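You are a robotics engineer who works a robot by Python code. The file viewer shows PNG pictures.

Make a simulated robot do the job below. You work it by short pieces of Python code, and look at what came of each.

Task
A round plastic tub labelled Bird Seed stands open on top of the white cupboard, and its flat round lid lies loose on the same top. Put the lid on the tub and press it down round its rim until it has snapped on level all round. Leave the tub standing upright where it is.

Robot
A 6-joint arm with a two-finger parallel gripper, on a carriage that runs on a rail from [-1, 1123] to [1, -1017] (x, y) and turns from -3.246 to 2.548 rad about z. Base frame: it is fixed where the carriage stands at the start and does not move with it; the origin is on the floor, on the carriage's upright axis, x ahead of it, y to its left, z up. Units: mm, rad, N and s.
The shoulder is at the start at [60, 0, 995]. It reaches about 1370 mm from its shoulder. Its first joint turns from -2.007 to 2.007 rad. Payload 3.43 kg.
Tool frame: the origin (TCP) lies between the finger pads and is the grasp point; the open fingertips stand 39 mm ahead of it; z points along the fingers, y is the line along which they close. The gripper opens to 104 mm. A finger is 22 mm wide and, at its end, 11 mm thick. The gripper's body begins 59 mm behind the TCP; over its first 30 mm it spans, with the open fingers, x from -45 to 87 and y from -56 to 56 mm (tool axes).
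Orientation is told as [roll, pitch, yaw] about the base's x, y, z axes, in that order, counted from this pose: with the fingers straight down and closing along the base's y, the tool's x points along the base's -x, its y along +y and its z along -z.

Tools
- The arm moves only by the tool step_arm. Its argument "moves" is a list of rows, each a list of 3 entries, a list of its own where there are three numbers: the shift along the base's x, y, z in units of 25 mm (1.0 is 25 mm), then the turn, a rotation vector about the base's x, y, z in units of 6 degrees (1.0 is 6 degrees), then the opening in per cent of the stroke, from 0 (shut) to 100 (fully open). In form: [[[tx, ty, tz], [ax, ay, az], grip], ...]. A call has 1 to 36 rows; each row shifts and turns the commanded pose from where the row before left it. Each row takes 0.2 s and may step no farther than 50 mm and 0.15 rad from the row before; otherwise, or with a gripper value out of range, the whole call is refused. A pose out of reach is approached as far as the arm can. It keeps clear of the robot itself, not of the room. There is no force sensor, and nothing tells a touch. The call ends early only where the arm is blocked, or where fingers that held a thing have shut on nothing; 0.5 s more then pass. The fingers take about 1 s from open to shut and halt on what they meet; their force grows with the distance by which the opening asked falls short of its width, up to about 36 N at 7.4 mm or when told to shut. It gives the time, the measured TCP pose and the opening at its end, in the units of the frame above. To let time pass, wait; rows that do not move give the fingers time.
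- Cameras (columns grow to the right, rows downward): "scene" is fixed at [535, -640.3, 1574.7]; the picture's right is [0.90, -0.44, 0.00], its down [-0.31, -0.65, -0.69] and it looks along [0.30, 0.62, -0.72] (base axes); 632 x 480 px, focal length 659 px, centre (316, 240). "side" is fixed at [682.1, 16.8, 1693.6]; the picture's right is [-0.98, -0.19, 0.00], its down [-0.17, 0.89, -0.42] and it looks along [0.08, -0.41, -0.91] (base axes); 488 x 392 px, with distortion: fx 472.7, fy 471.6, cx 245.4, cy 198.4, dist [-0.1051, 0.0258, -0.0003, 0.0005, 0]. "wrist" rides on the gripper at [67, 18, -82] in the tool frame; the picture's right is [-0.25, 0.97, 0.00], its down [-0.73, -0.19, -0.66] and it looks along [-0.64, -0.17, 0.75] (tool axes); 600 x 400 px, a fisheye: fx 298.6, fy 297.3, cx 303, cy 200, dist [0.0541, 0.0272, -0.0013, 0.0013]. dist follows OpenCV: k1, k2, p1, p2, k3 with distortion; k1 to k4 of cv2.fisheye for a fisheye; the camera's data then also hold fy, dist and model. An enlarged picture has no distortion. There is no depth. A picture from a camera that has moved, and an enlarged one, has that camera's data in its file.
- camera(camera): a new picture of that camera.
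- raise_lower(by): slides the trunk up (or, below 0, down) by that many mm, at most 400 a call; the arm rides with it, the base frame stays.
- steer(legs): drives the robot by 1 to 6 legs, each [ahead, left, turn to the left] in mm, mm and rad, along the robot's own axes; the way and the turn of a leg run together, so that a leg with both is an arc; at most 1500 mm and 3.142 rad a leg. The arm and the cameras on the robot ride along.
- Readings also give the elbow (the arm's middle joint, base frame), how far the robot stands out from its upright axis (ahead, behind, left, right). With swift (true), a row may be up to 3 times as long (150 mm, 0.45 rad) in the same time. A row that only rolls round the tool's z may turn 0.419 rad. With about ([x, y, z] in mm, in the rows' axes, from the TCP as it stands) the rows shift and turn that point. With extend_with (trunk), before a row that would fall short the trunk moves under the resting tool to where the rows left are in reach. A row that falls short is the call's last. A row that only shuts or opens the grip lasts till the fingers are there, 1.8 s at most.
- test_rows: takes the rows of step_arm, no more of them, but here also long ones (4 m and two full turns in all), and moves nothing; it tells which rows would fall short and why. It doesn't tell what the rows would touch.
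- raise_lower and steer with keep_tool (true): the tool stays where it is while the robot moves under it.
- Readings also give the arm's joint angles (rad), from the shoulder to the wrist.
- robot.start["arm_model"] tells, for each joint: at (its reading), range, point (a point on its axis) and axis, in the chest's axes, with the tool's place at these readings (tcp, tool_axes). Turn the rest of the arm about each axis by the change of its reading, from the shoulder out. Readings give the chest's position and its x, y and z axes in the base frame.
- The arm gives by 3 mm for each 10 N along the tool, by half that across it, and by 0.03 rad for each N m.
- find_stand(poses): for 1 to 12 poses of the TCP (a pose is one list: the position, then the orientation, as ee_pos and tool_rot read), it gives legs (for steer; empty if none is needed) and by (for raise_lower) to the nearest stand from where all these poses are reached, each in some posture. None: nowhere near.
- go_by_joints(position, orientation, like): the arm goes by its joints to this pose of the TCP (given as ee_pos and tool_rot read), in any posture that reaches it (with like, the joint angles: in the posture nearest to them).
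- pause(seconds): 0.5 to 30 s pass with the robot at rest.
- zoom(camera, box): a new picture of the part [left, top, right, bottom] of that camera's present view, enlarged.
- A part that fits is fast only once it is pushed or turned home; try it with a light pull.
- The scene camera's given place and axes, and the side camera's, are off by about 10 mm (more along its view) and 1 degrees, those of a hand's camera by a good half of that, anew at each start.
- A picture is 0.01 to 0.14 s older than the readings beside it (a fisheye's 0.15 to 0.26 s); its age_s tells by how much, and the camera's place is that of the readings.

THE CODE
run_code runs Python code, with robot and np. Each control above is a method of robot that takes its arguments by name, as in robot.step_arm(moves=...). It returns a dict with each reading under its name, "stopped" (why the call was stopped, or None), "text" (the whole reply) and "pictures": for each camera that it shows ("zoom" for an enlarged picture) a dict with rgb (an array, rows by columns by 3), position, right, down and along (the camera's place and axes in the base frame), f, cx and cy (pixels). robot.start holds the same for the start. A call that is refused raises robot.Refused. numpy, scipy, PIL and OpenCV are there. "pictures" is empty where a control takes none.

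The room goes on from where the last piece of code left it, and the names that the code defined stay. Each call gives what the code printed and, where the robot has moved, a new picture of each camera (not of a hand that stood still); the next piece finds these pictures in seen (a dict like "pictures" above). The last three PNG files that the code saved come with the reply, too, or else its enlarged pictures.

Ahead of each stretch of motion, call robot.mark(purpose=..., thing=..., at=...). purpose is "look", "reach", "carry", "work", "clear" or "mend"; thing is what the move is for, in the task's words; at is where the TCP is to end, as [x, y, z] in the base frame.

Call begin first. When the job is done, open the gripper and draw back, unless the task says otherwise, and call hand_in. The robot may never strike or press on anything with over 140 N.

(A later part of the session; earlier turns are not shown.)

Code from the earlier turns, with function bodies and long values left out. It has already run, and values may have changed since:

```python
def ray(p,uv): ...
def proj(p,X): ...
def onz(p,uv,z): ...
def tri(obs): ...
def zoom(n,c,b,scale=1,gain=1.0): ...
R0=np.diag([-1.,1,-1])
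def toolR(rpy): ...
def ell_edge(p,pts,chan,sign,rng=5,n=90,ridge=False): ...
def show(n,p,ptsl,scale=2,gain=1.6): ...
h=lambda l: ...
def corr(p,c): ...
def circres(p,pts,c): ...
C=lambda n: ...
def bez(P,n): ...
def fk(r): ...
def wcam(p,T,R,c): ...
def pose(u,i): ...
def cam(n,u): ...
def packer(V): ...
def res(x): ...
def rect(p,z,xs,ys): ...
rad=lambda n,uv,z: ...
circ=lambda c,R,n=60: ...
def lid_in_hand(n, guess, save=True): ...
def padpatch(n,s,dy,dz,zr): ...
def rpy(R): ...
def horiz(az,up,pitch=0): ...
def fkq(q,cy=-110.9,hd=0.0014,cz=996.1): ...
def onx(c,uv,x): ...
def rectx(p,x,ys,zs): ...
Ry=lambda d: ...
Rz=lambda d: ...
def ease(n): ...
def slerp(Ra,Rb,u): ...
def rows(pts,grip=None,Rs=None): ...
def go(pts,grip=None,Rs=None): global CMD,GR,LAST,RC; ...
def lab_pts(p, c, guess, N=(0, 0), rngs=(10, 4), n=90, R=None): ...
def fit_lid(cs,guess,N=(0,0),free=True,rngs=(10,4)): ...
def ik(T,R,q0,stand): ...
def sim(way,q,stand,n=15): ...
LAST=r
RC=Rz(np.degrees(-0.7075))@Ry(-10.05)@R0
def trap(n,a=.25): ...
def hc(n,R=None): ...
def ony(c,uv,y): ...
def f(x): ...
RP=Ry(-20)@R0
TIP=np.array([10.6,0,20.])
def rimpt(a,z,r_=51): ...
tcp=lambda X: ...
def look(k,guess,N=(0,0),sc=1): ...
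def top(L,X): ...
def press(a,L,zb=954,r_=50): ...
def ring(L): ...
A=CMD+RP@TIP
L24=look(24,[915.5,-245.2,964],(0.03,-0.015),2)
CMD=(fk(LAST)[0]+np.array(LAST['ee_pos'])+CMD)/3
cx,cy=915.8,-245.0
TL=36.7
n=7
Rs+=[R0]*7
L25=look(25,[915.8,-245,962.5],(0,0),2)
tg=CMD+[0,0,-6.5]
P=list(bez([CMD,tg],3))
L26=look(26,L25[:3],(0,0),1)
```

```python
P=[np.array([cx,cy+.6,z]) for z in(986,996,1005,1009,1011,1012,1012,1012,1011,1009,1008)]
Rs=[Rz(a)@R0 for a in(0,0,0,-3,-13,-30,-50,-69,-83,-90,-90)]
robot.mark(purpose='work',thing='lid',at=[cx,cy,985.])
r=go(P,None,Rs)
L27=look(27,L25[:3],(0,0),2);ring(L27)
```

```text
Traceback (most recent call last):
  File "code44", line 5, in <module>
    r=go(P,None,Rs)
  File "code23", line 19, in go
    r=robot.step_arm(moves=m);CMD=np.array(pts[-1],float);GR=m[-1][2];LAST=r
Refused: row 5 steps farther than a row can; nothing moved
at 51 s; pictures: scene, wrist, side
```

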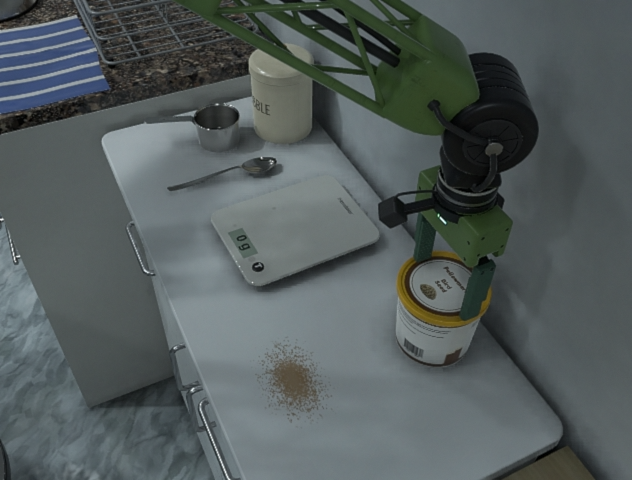

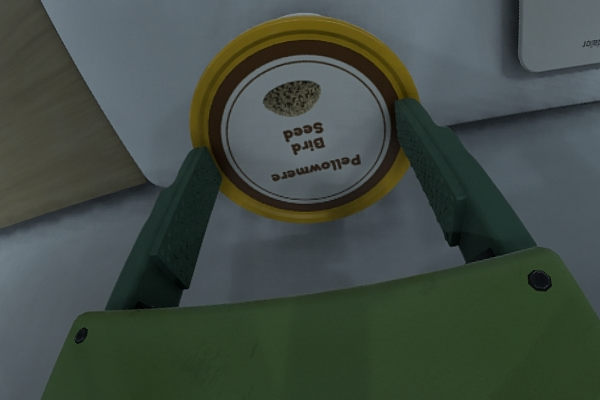

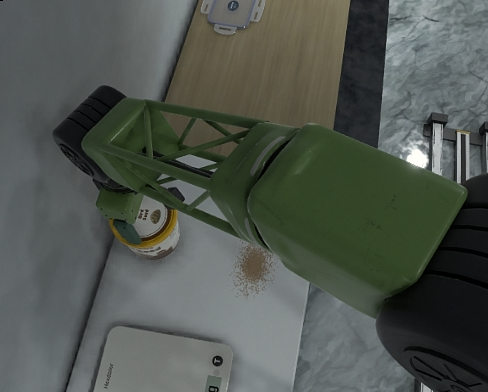

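```python
P=[np.array([cx,cy+.6,z]) for z in(986,996,1005,1009,1009,1009,1009,1009,1009,1008,1007)]
r=go(P,None,Rs)
L27=look(27,L25[:3],(0,0),2);ring(L27)
```

```text
t 53.5 cmd [ 915.8 -244.4 1007. ] pos [914.7, -243.6, 1007.5] fk [ 915.75 -242.87 1007.29] rot [0.001, -0.001, -1.571] grip 91.6 stopped None q [-0.267, 0.841, 0.0, 1.276, -0.002, 1.021, 1.133]
lid [ 915.75 -243.82  962.53] tilt deg (down toward +x,+y) [ 0.16 -0.04] n [65, 42] rms 0.066
label-plane height at rim {150: 962.7, 90: 962.6, 30: 962.4, -30: 962.4, -90: 962.5, -150: 962.6}
at 54 s; pictures: scene, wrist, side, s27.png, d27.png, w27.png
```

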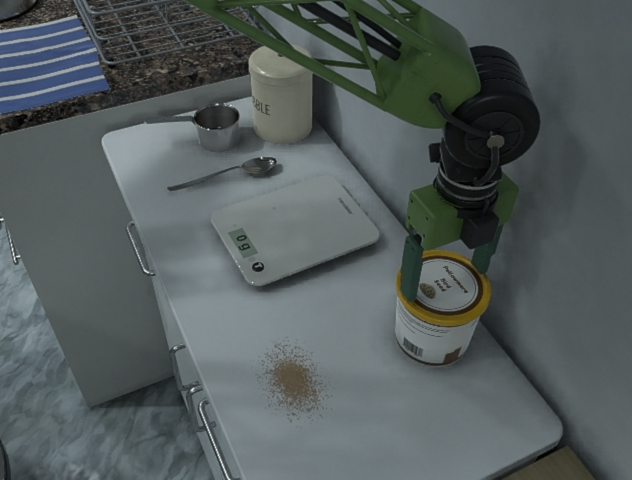

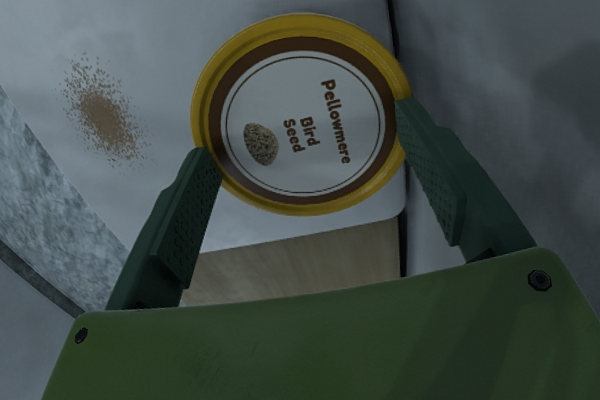

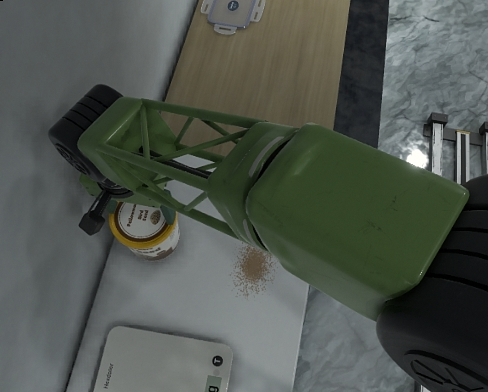

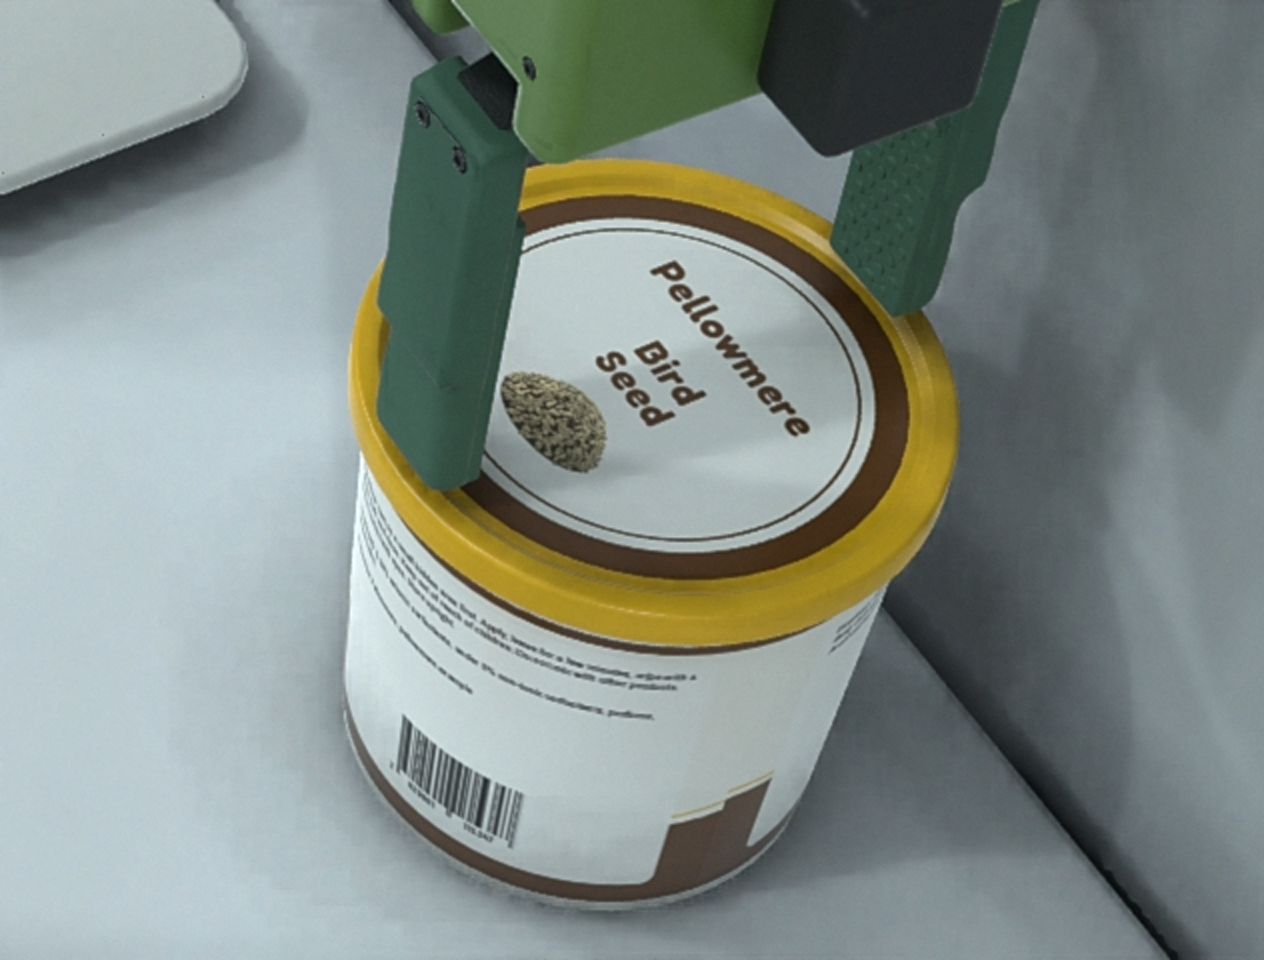

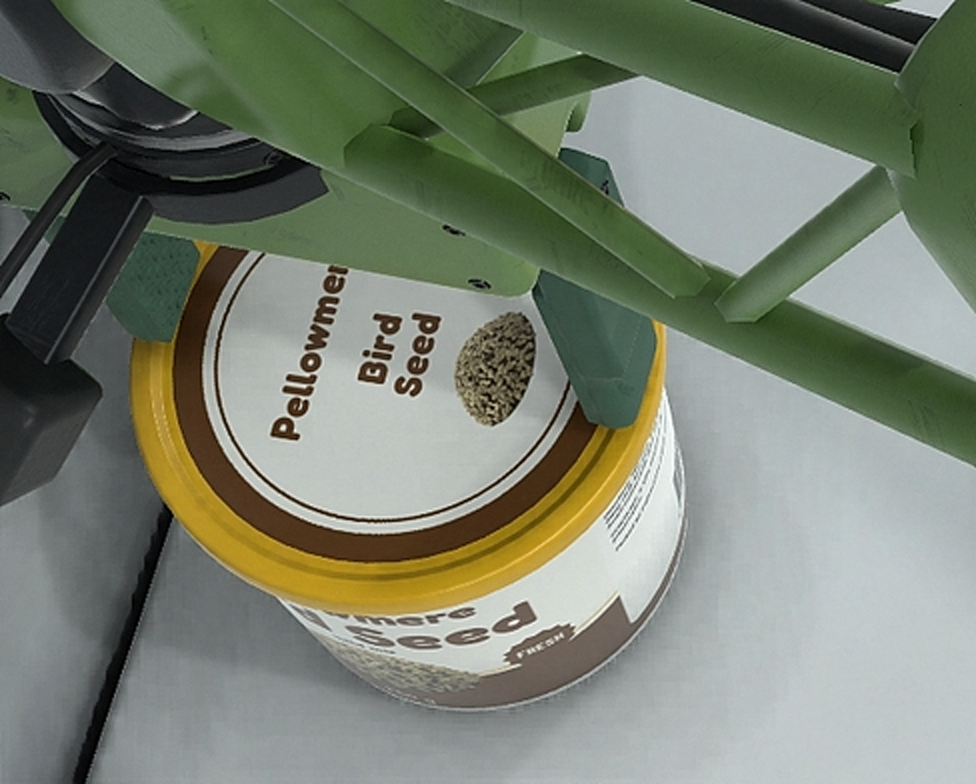

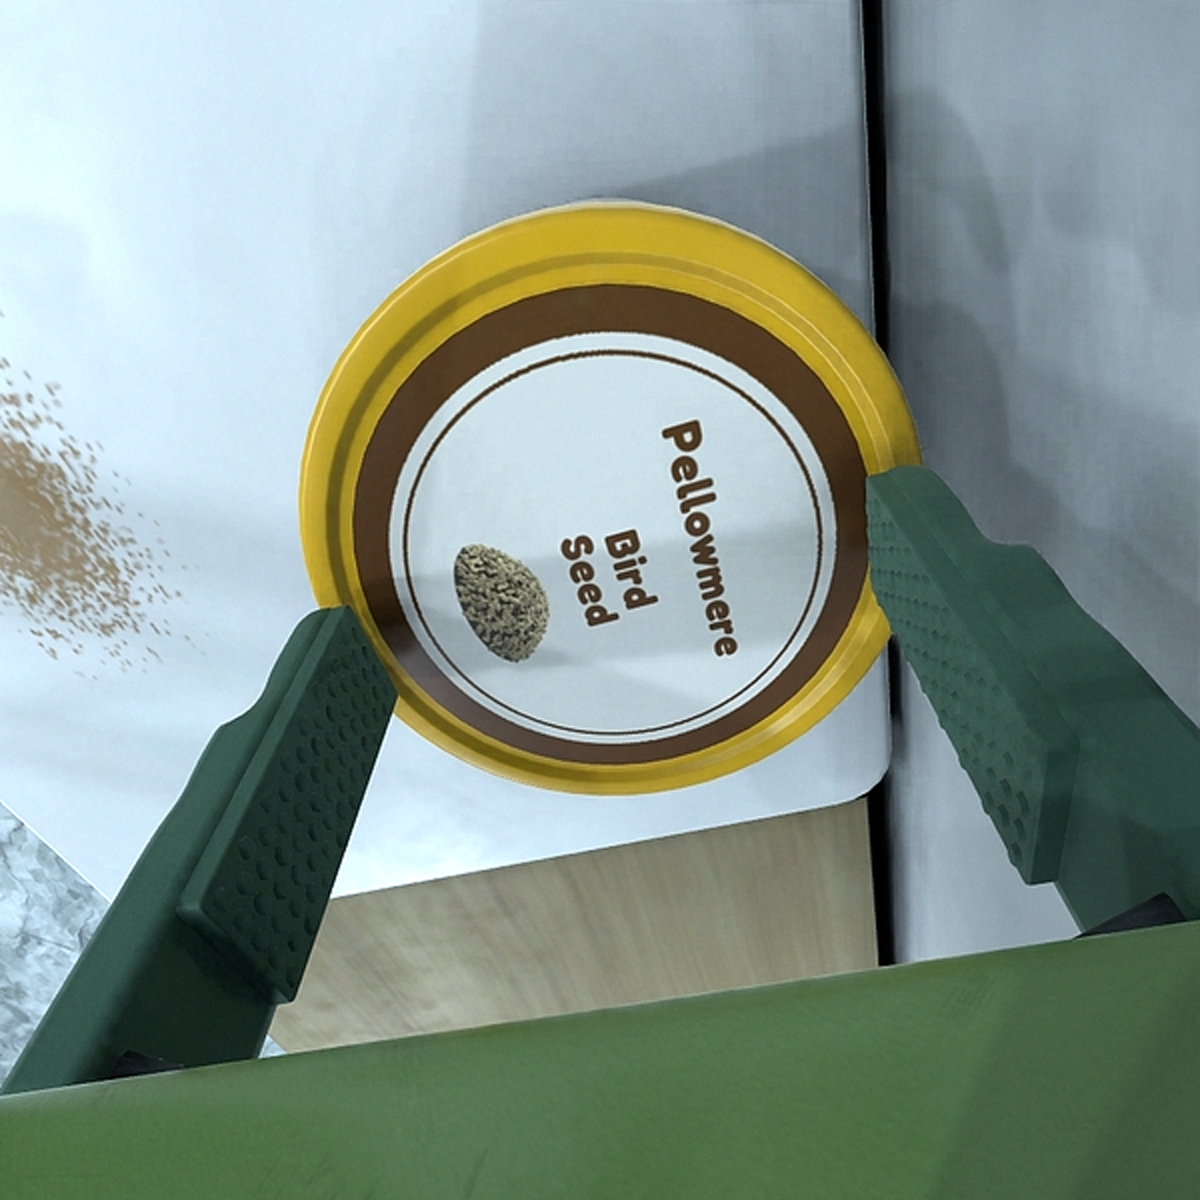

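```python
P=[np.array([cx,cy+.6,z]) for z in(1003.5,998,992,987,984,984,984)]
robot.mark(purpose='work',thing='lid',at=list(map(float,P[-1])))
r=go(P)
L28=look(28,L27[:3],(0,0),1);ring(L28)
```

```text
t 55.0 cmd [ 915.8 -244.4  984. ] pos [915.2, -245.7, 1000.2] fk [ 914.35 -245.33  999.73] rot [0.001, -0.003, -1.569] grip 91.6 stopped None q [-0.265, 0.85, 0.0, 1.276, -0.003, 1.016, 1.131]
lid [ 915.78 -243.78  962.41] tilt deg (down toward +x,+y) [ 0.13 -0.05] n [57, 40] rms 0.072
label-plane height at rim {150: 962.5, 90: 962.5, 30: 962.3, -30: 962.3, -90: 962.4, -150: 962.5}
at 55 s; pictures: scene, wrist, side, s28.png, d28.png, w28.png
```

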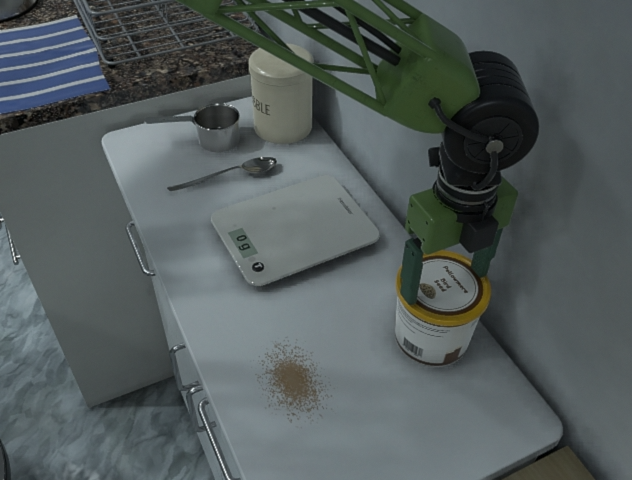

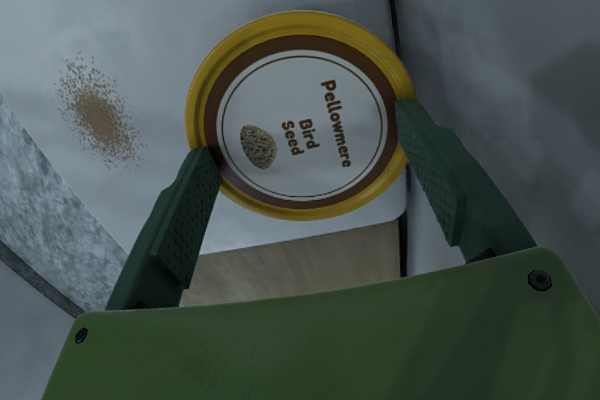

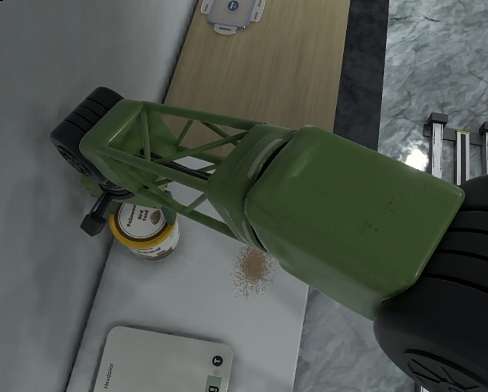

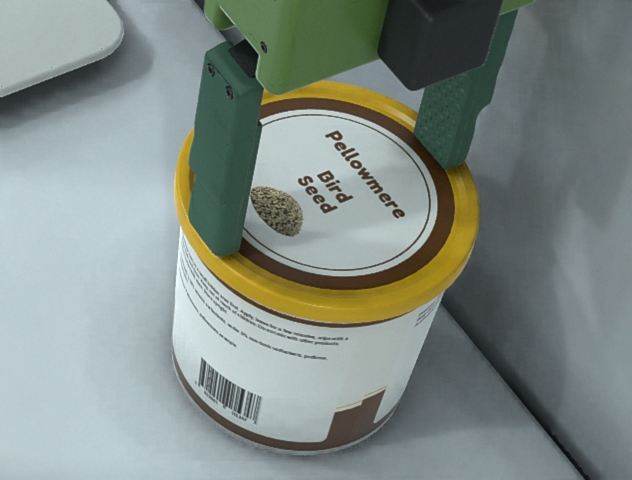

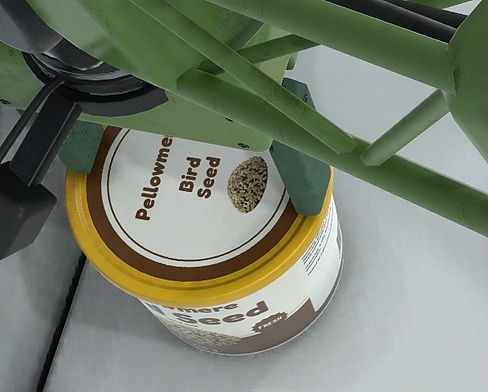

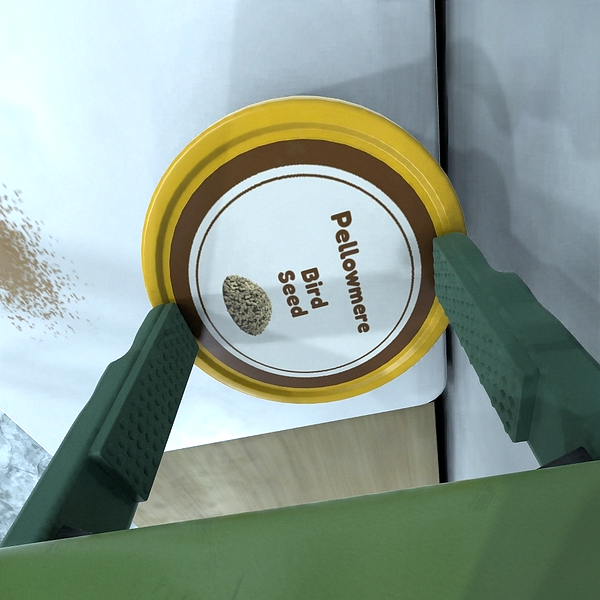

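```python
end=np.array([825,-245,1080.])
robot.mark(purpose='clear',thing='lid',at=list(map(float,end)))
P=list(bez([CMD,[cx,cy+.6,1050],[cx,cy+.6,1065],[cx-10,cy,1075],end],11))
print(np.array(P)[:5])
r=go(P,[88.5]*5+[100]*6)
L29=look(29,L27[:3],(0,0),2);ring(L29)
```

```text
[[ 915.8  -244.4   987.82]
 [ 915.79 -244.4   998.3 ]
 [ 915.69 -244.4  1013.95]
 [ 915.   -244.43 1033.29]
 [ 910.74 -244.53 1054.33]]
t 57.7 cmd [ 825. -245. 1080.] pos [825.9, -245.0, 1079.0] fk [ 825.56 -244.97 1078.35] rot [0.003, -0.003, -1.569] grip 103.3 stopped None q [-0.222, 0.681, 0.0, 1.461, -0.002, 0.997, 1.086]
lid [ 915.84 -243.81  962.47] tilt deg (down toward +x,+y) [ 0.16 -0.02] n [86, 78] rms 0.065
label-plane height at rim {150: 962.6, 90: 962.5, 30: 962.4, -30: 962.3, -90: 962.5, -150: 962.6}
at 58 s; pictures: scene, wrist, side, s29.png, d29.png, w29.png
```

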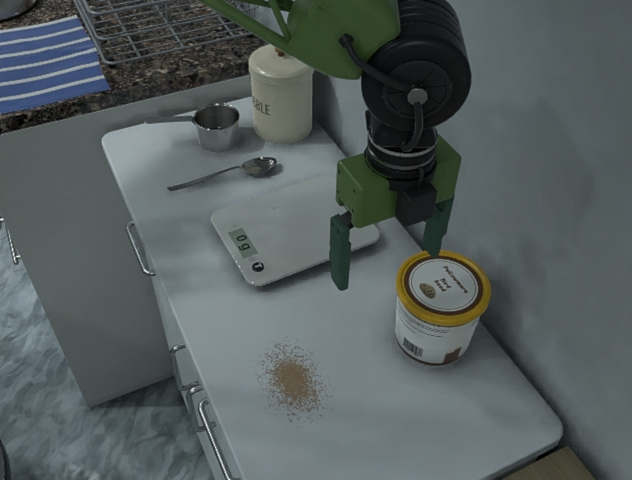

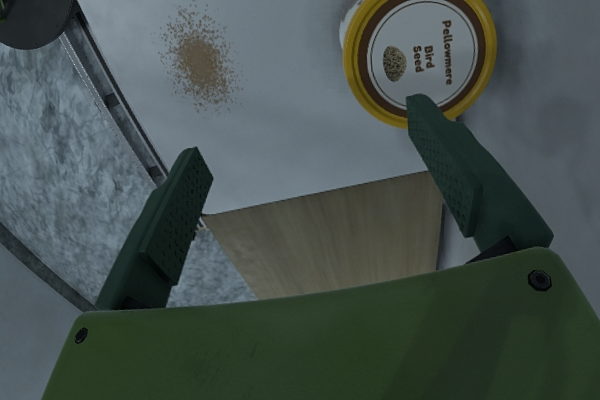

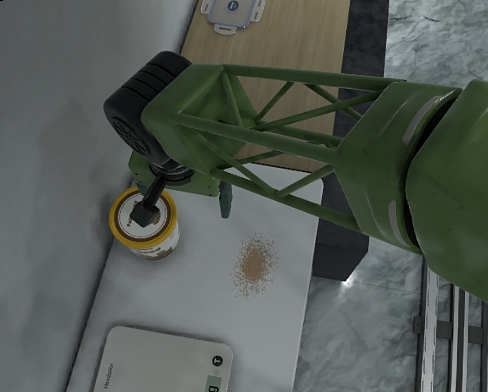

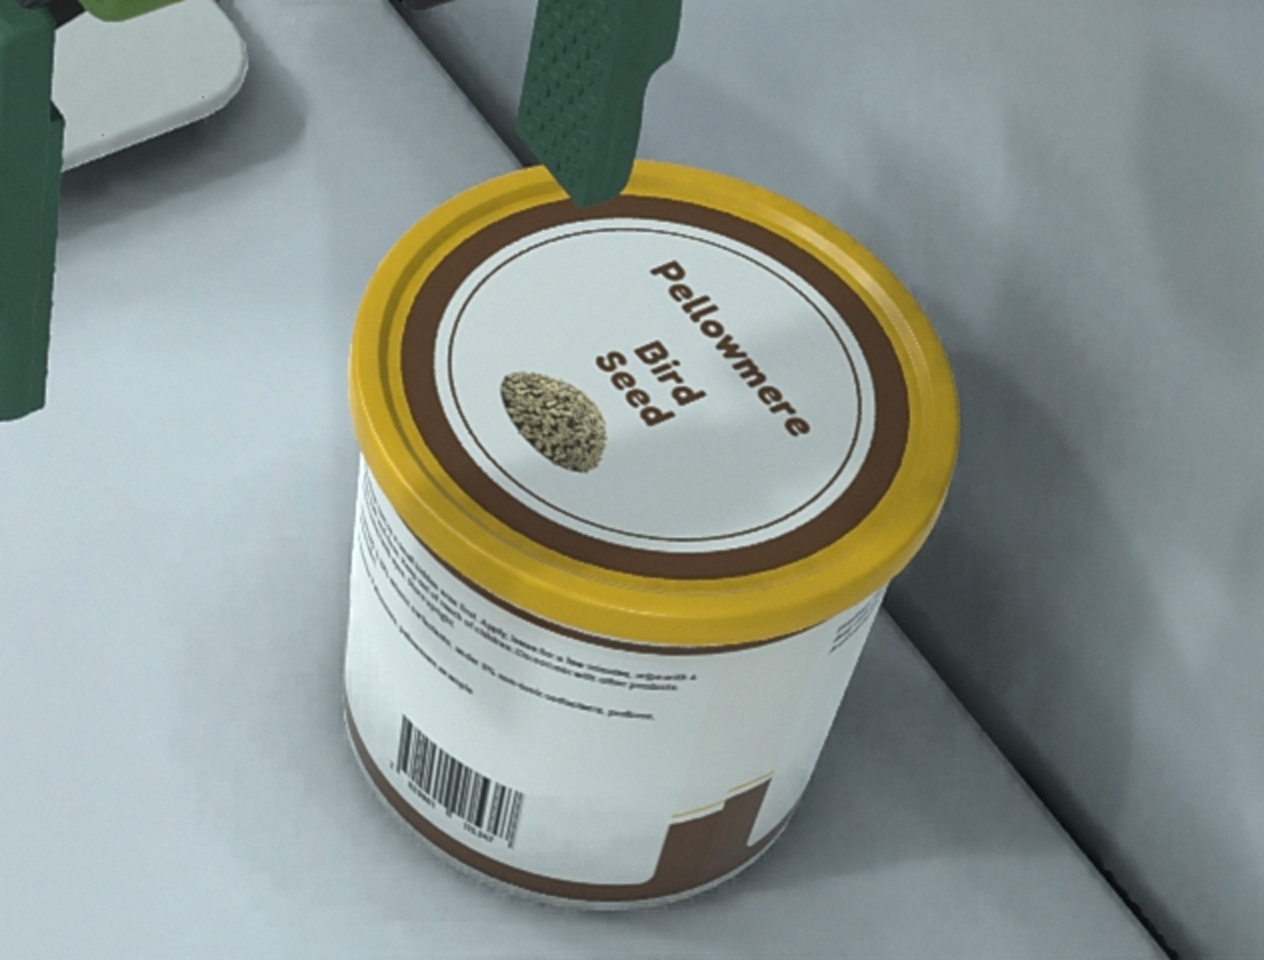

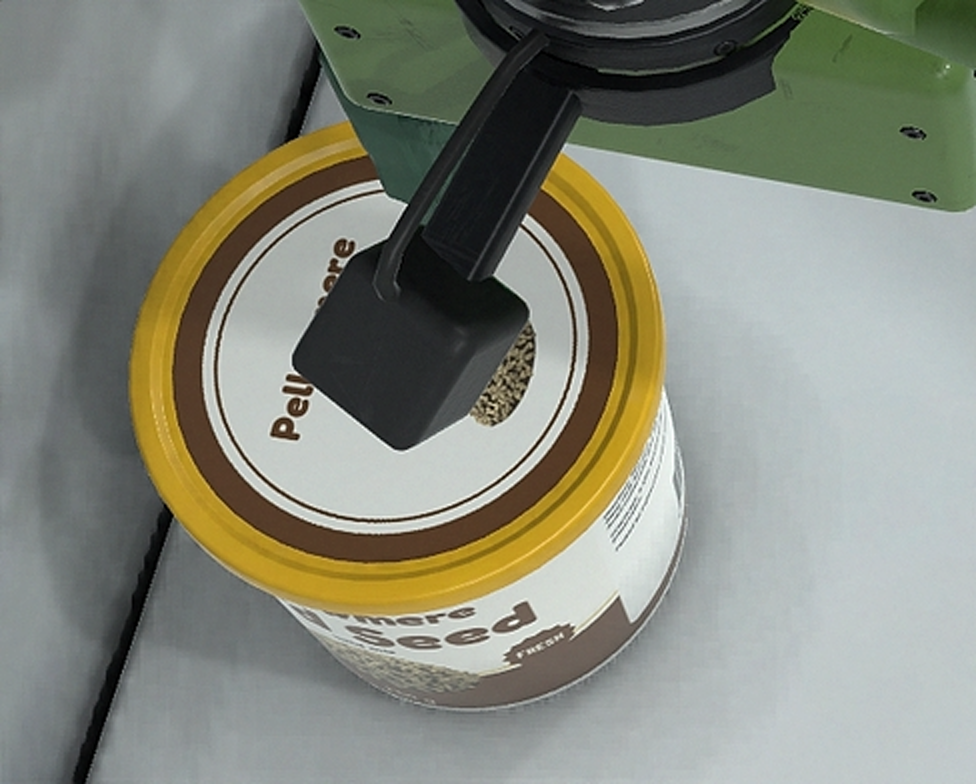

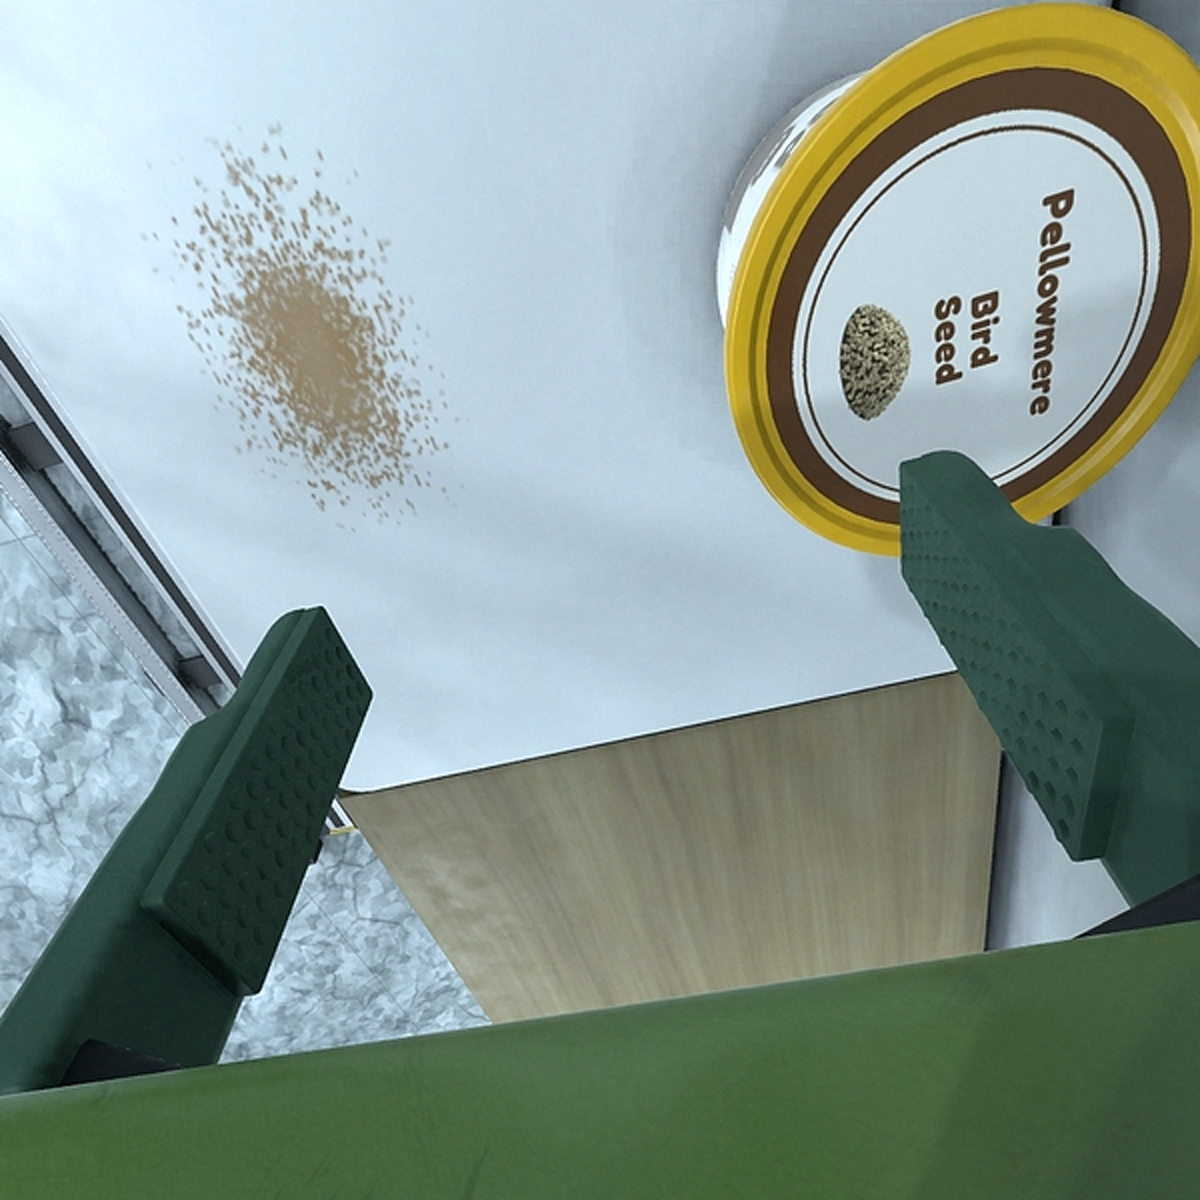

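Request:
hand_in()

```text
Handed in.
```

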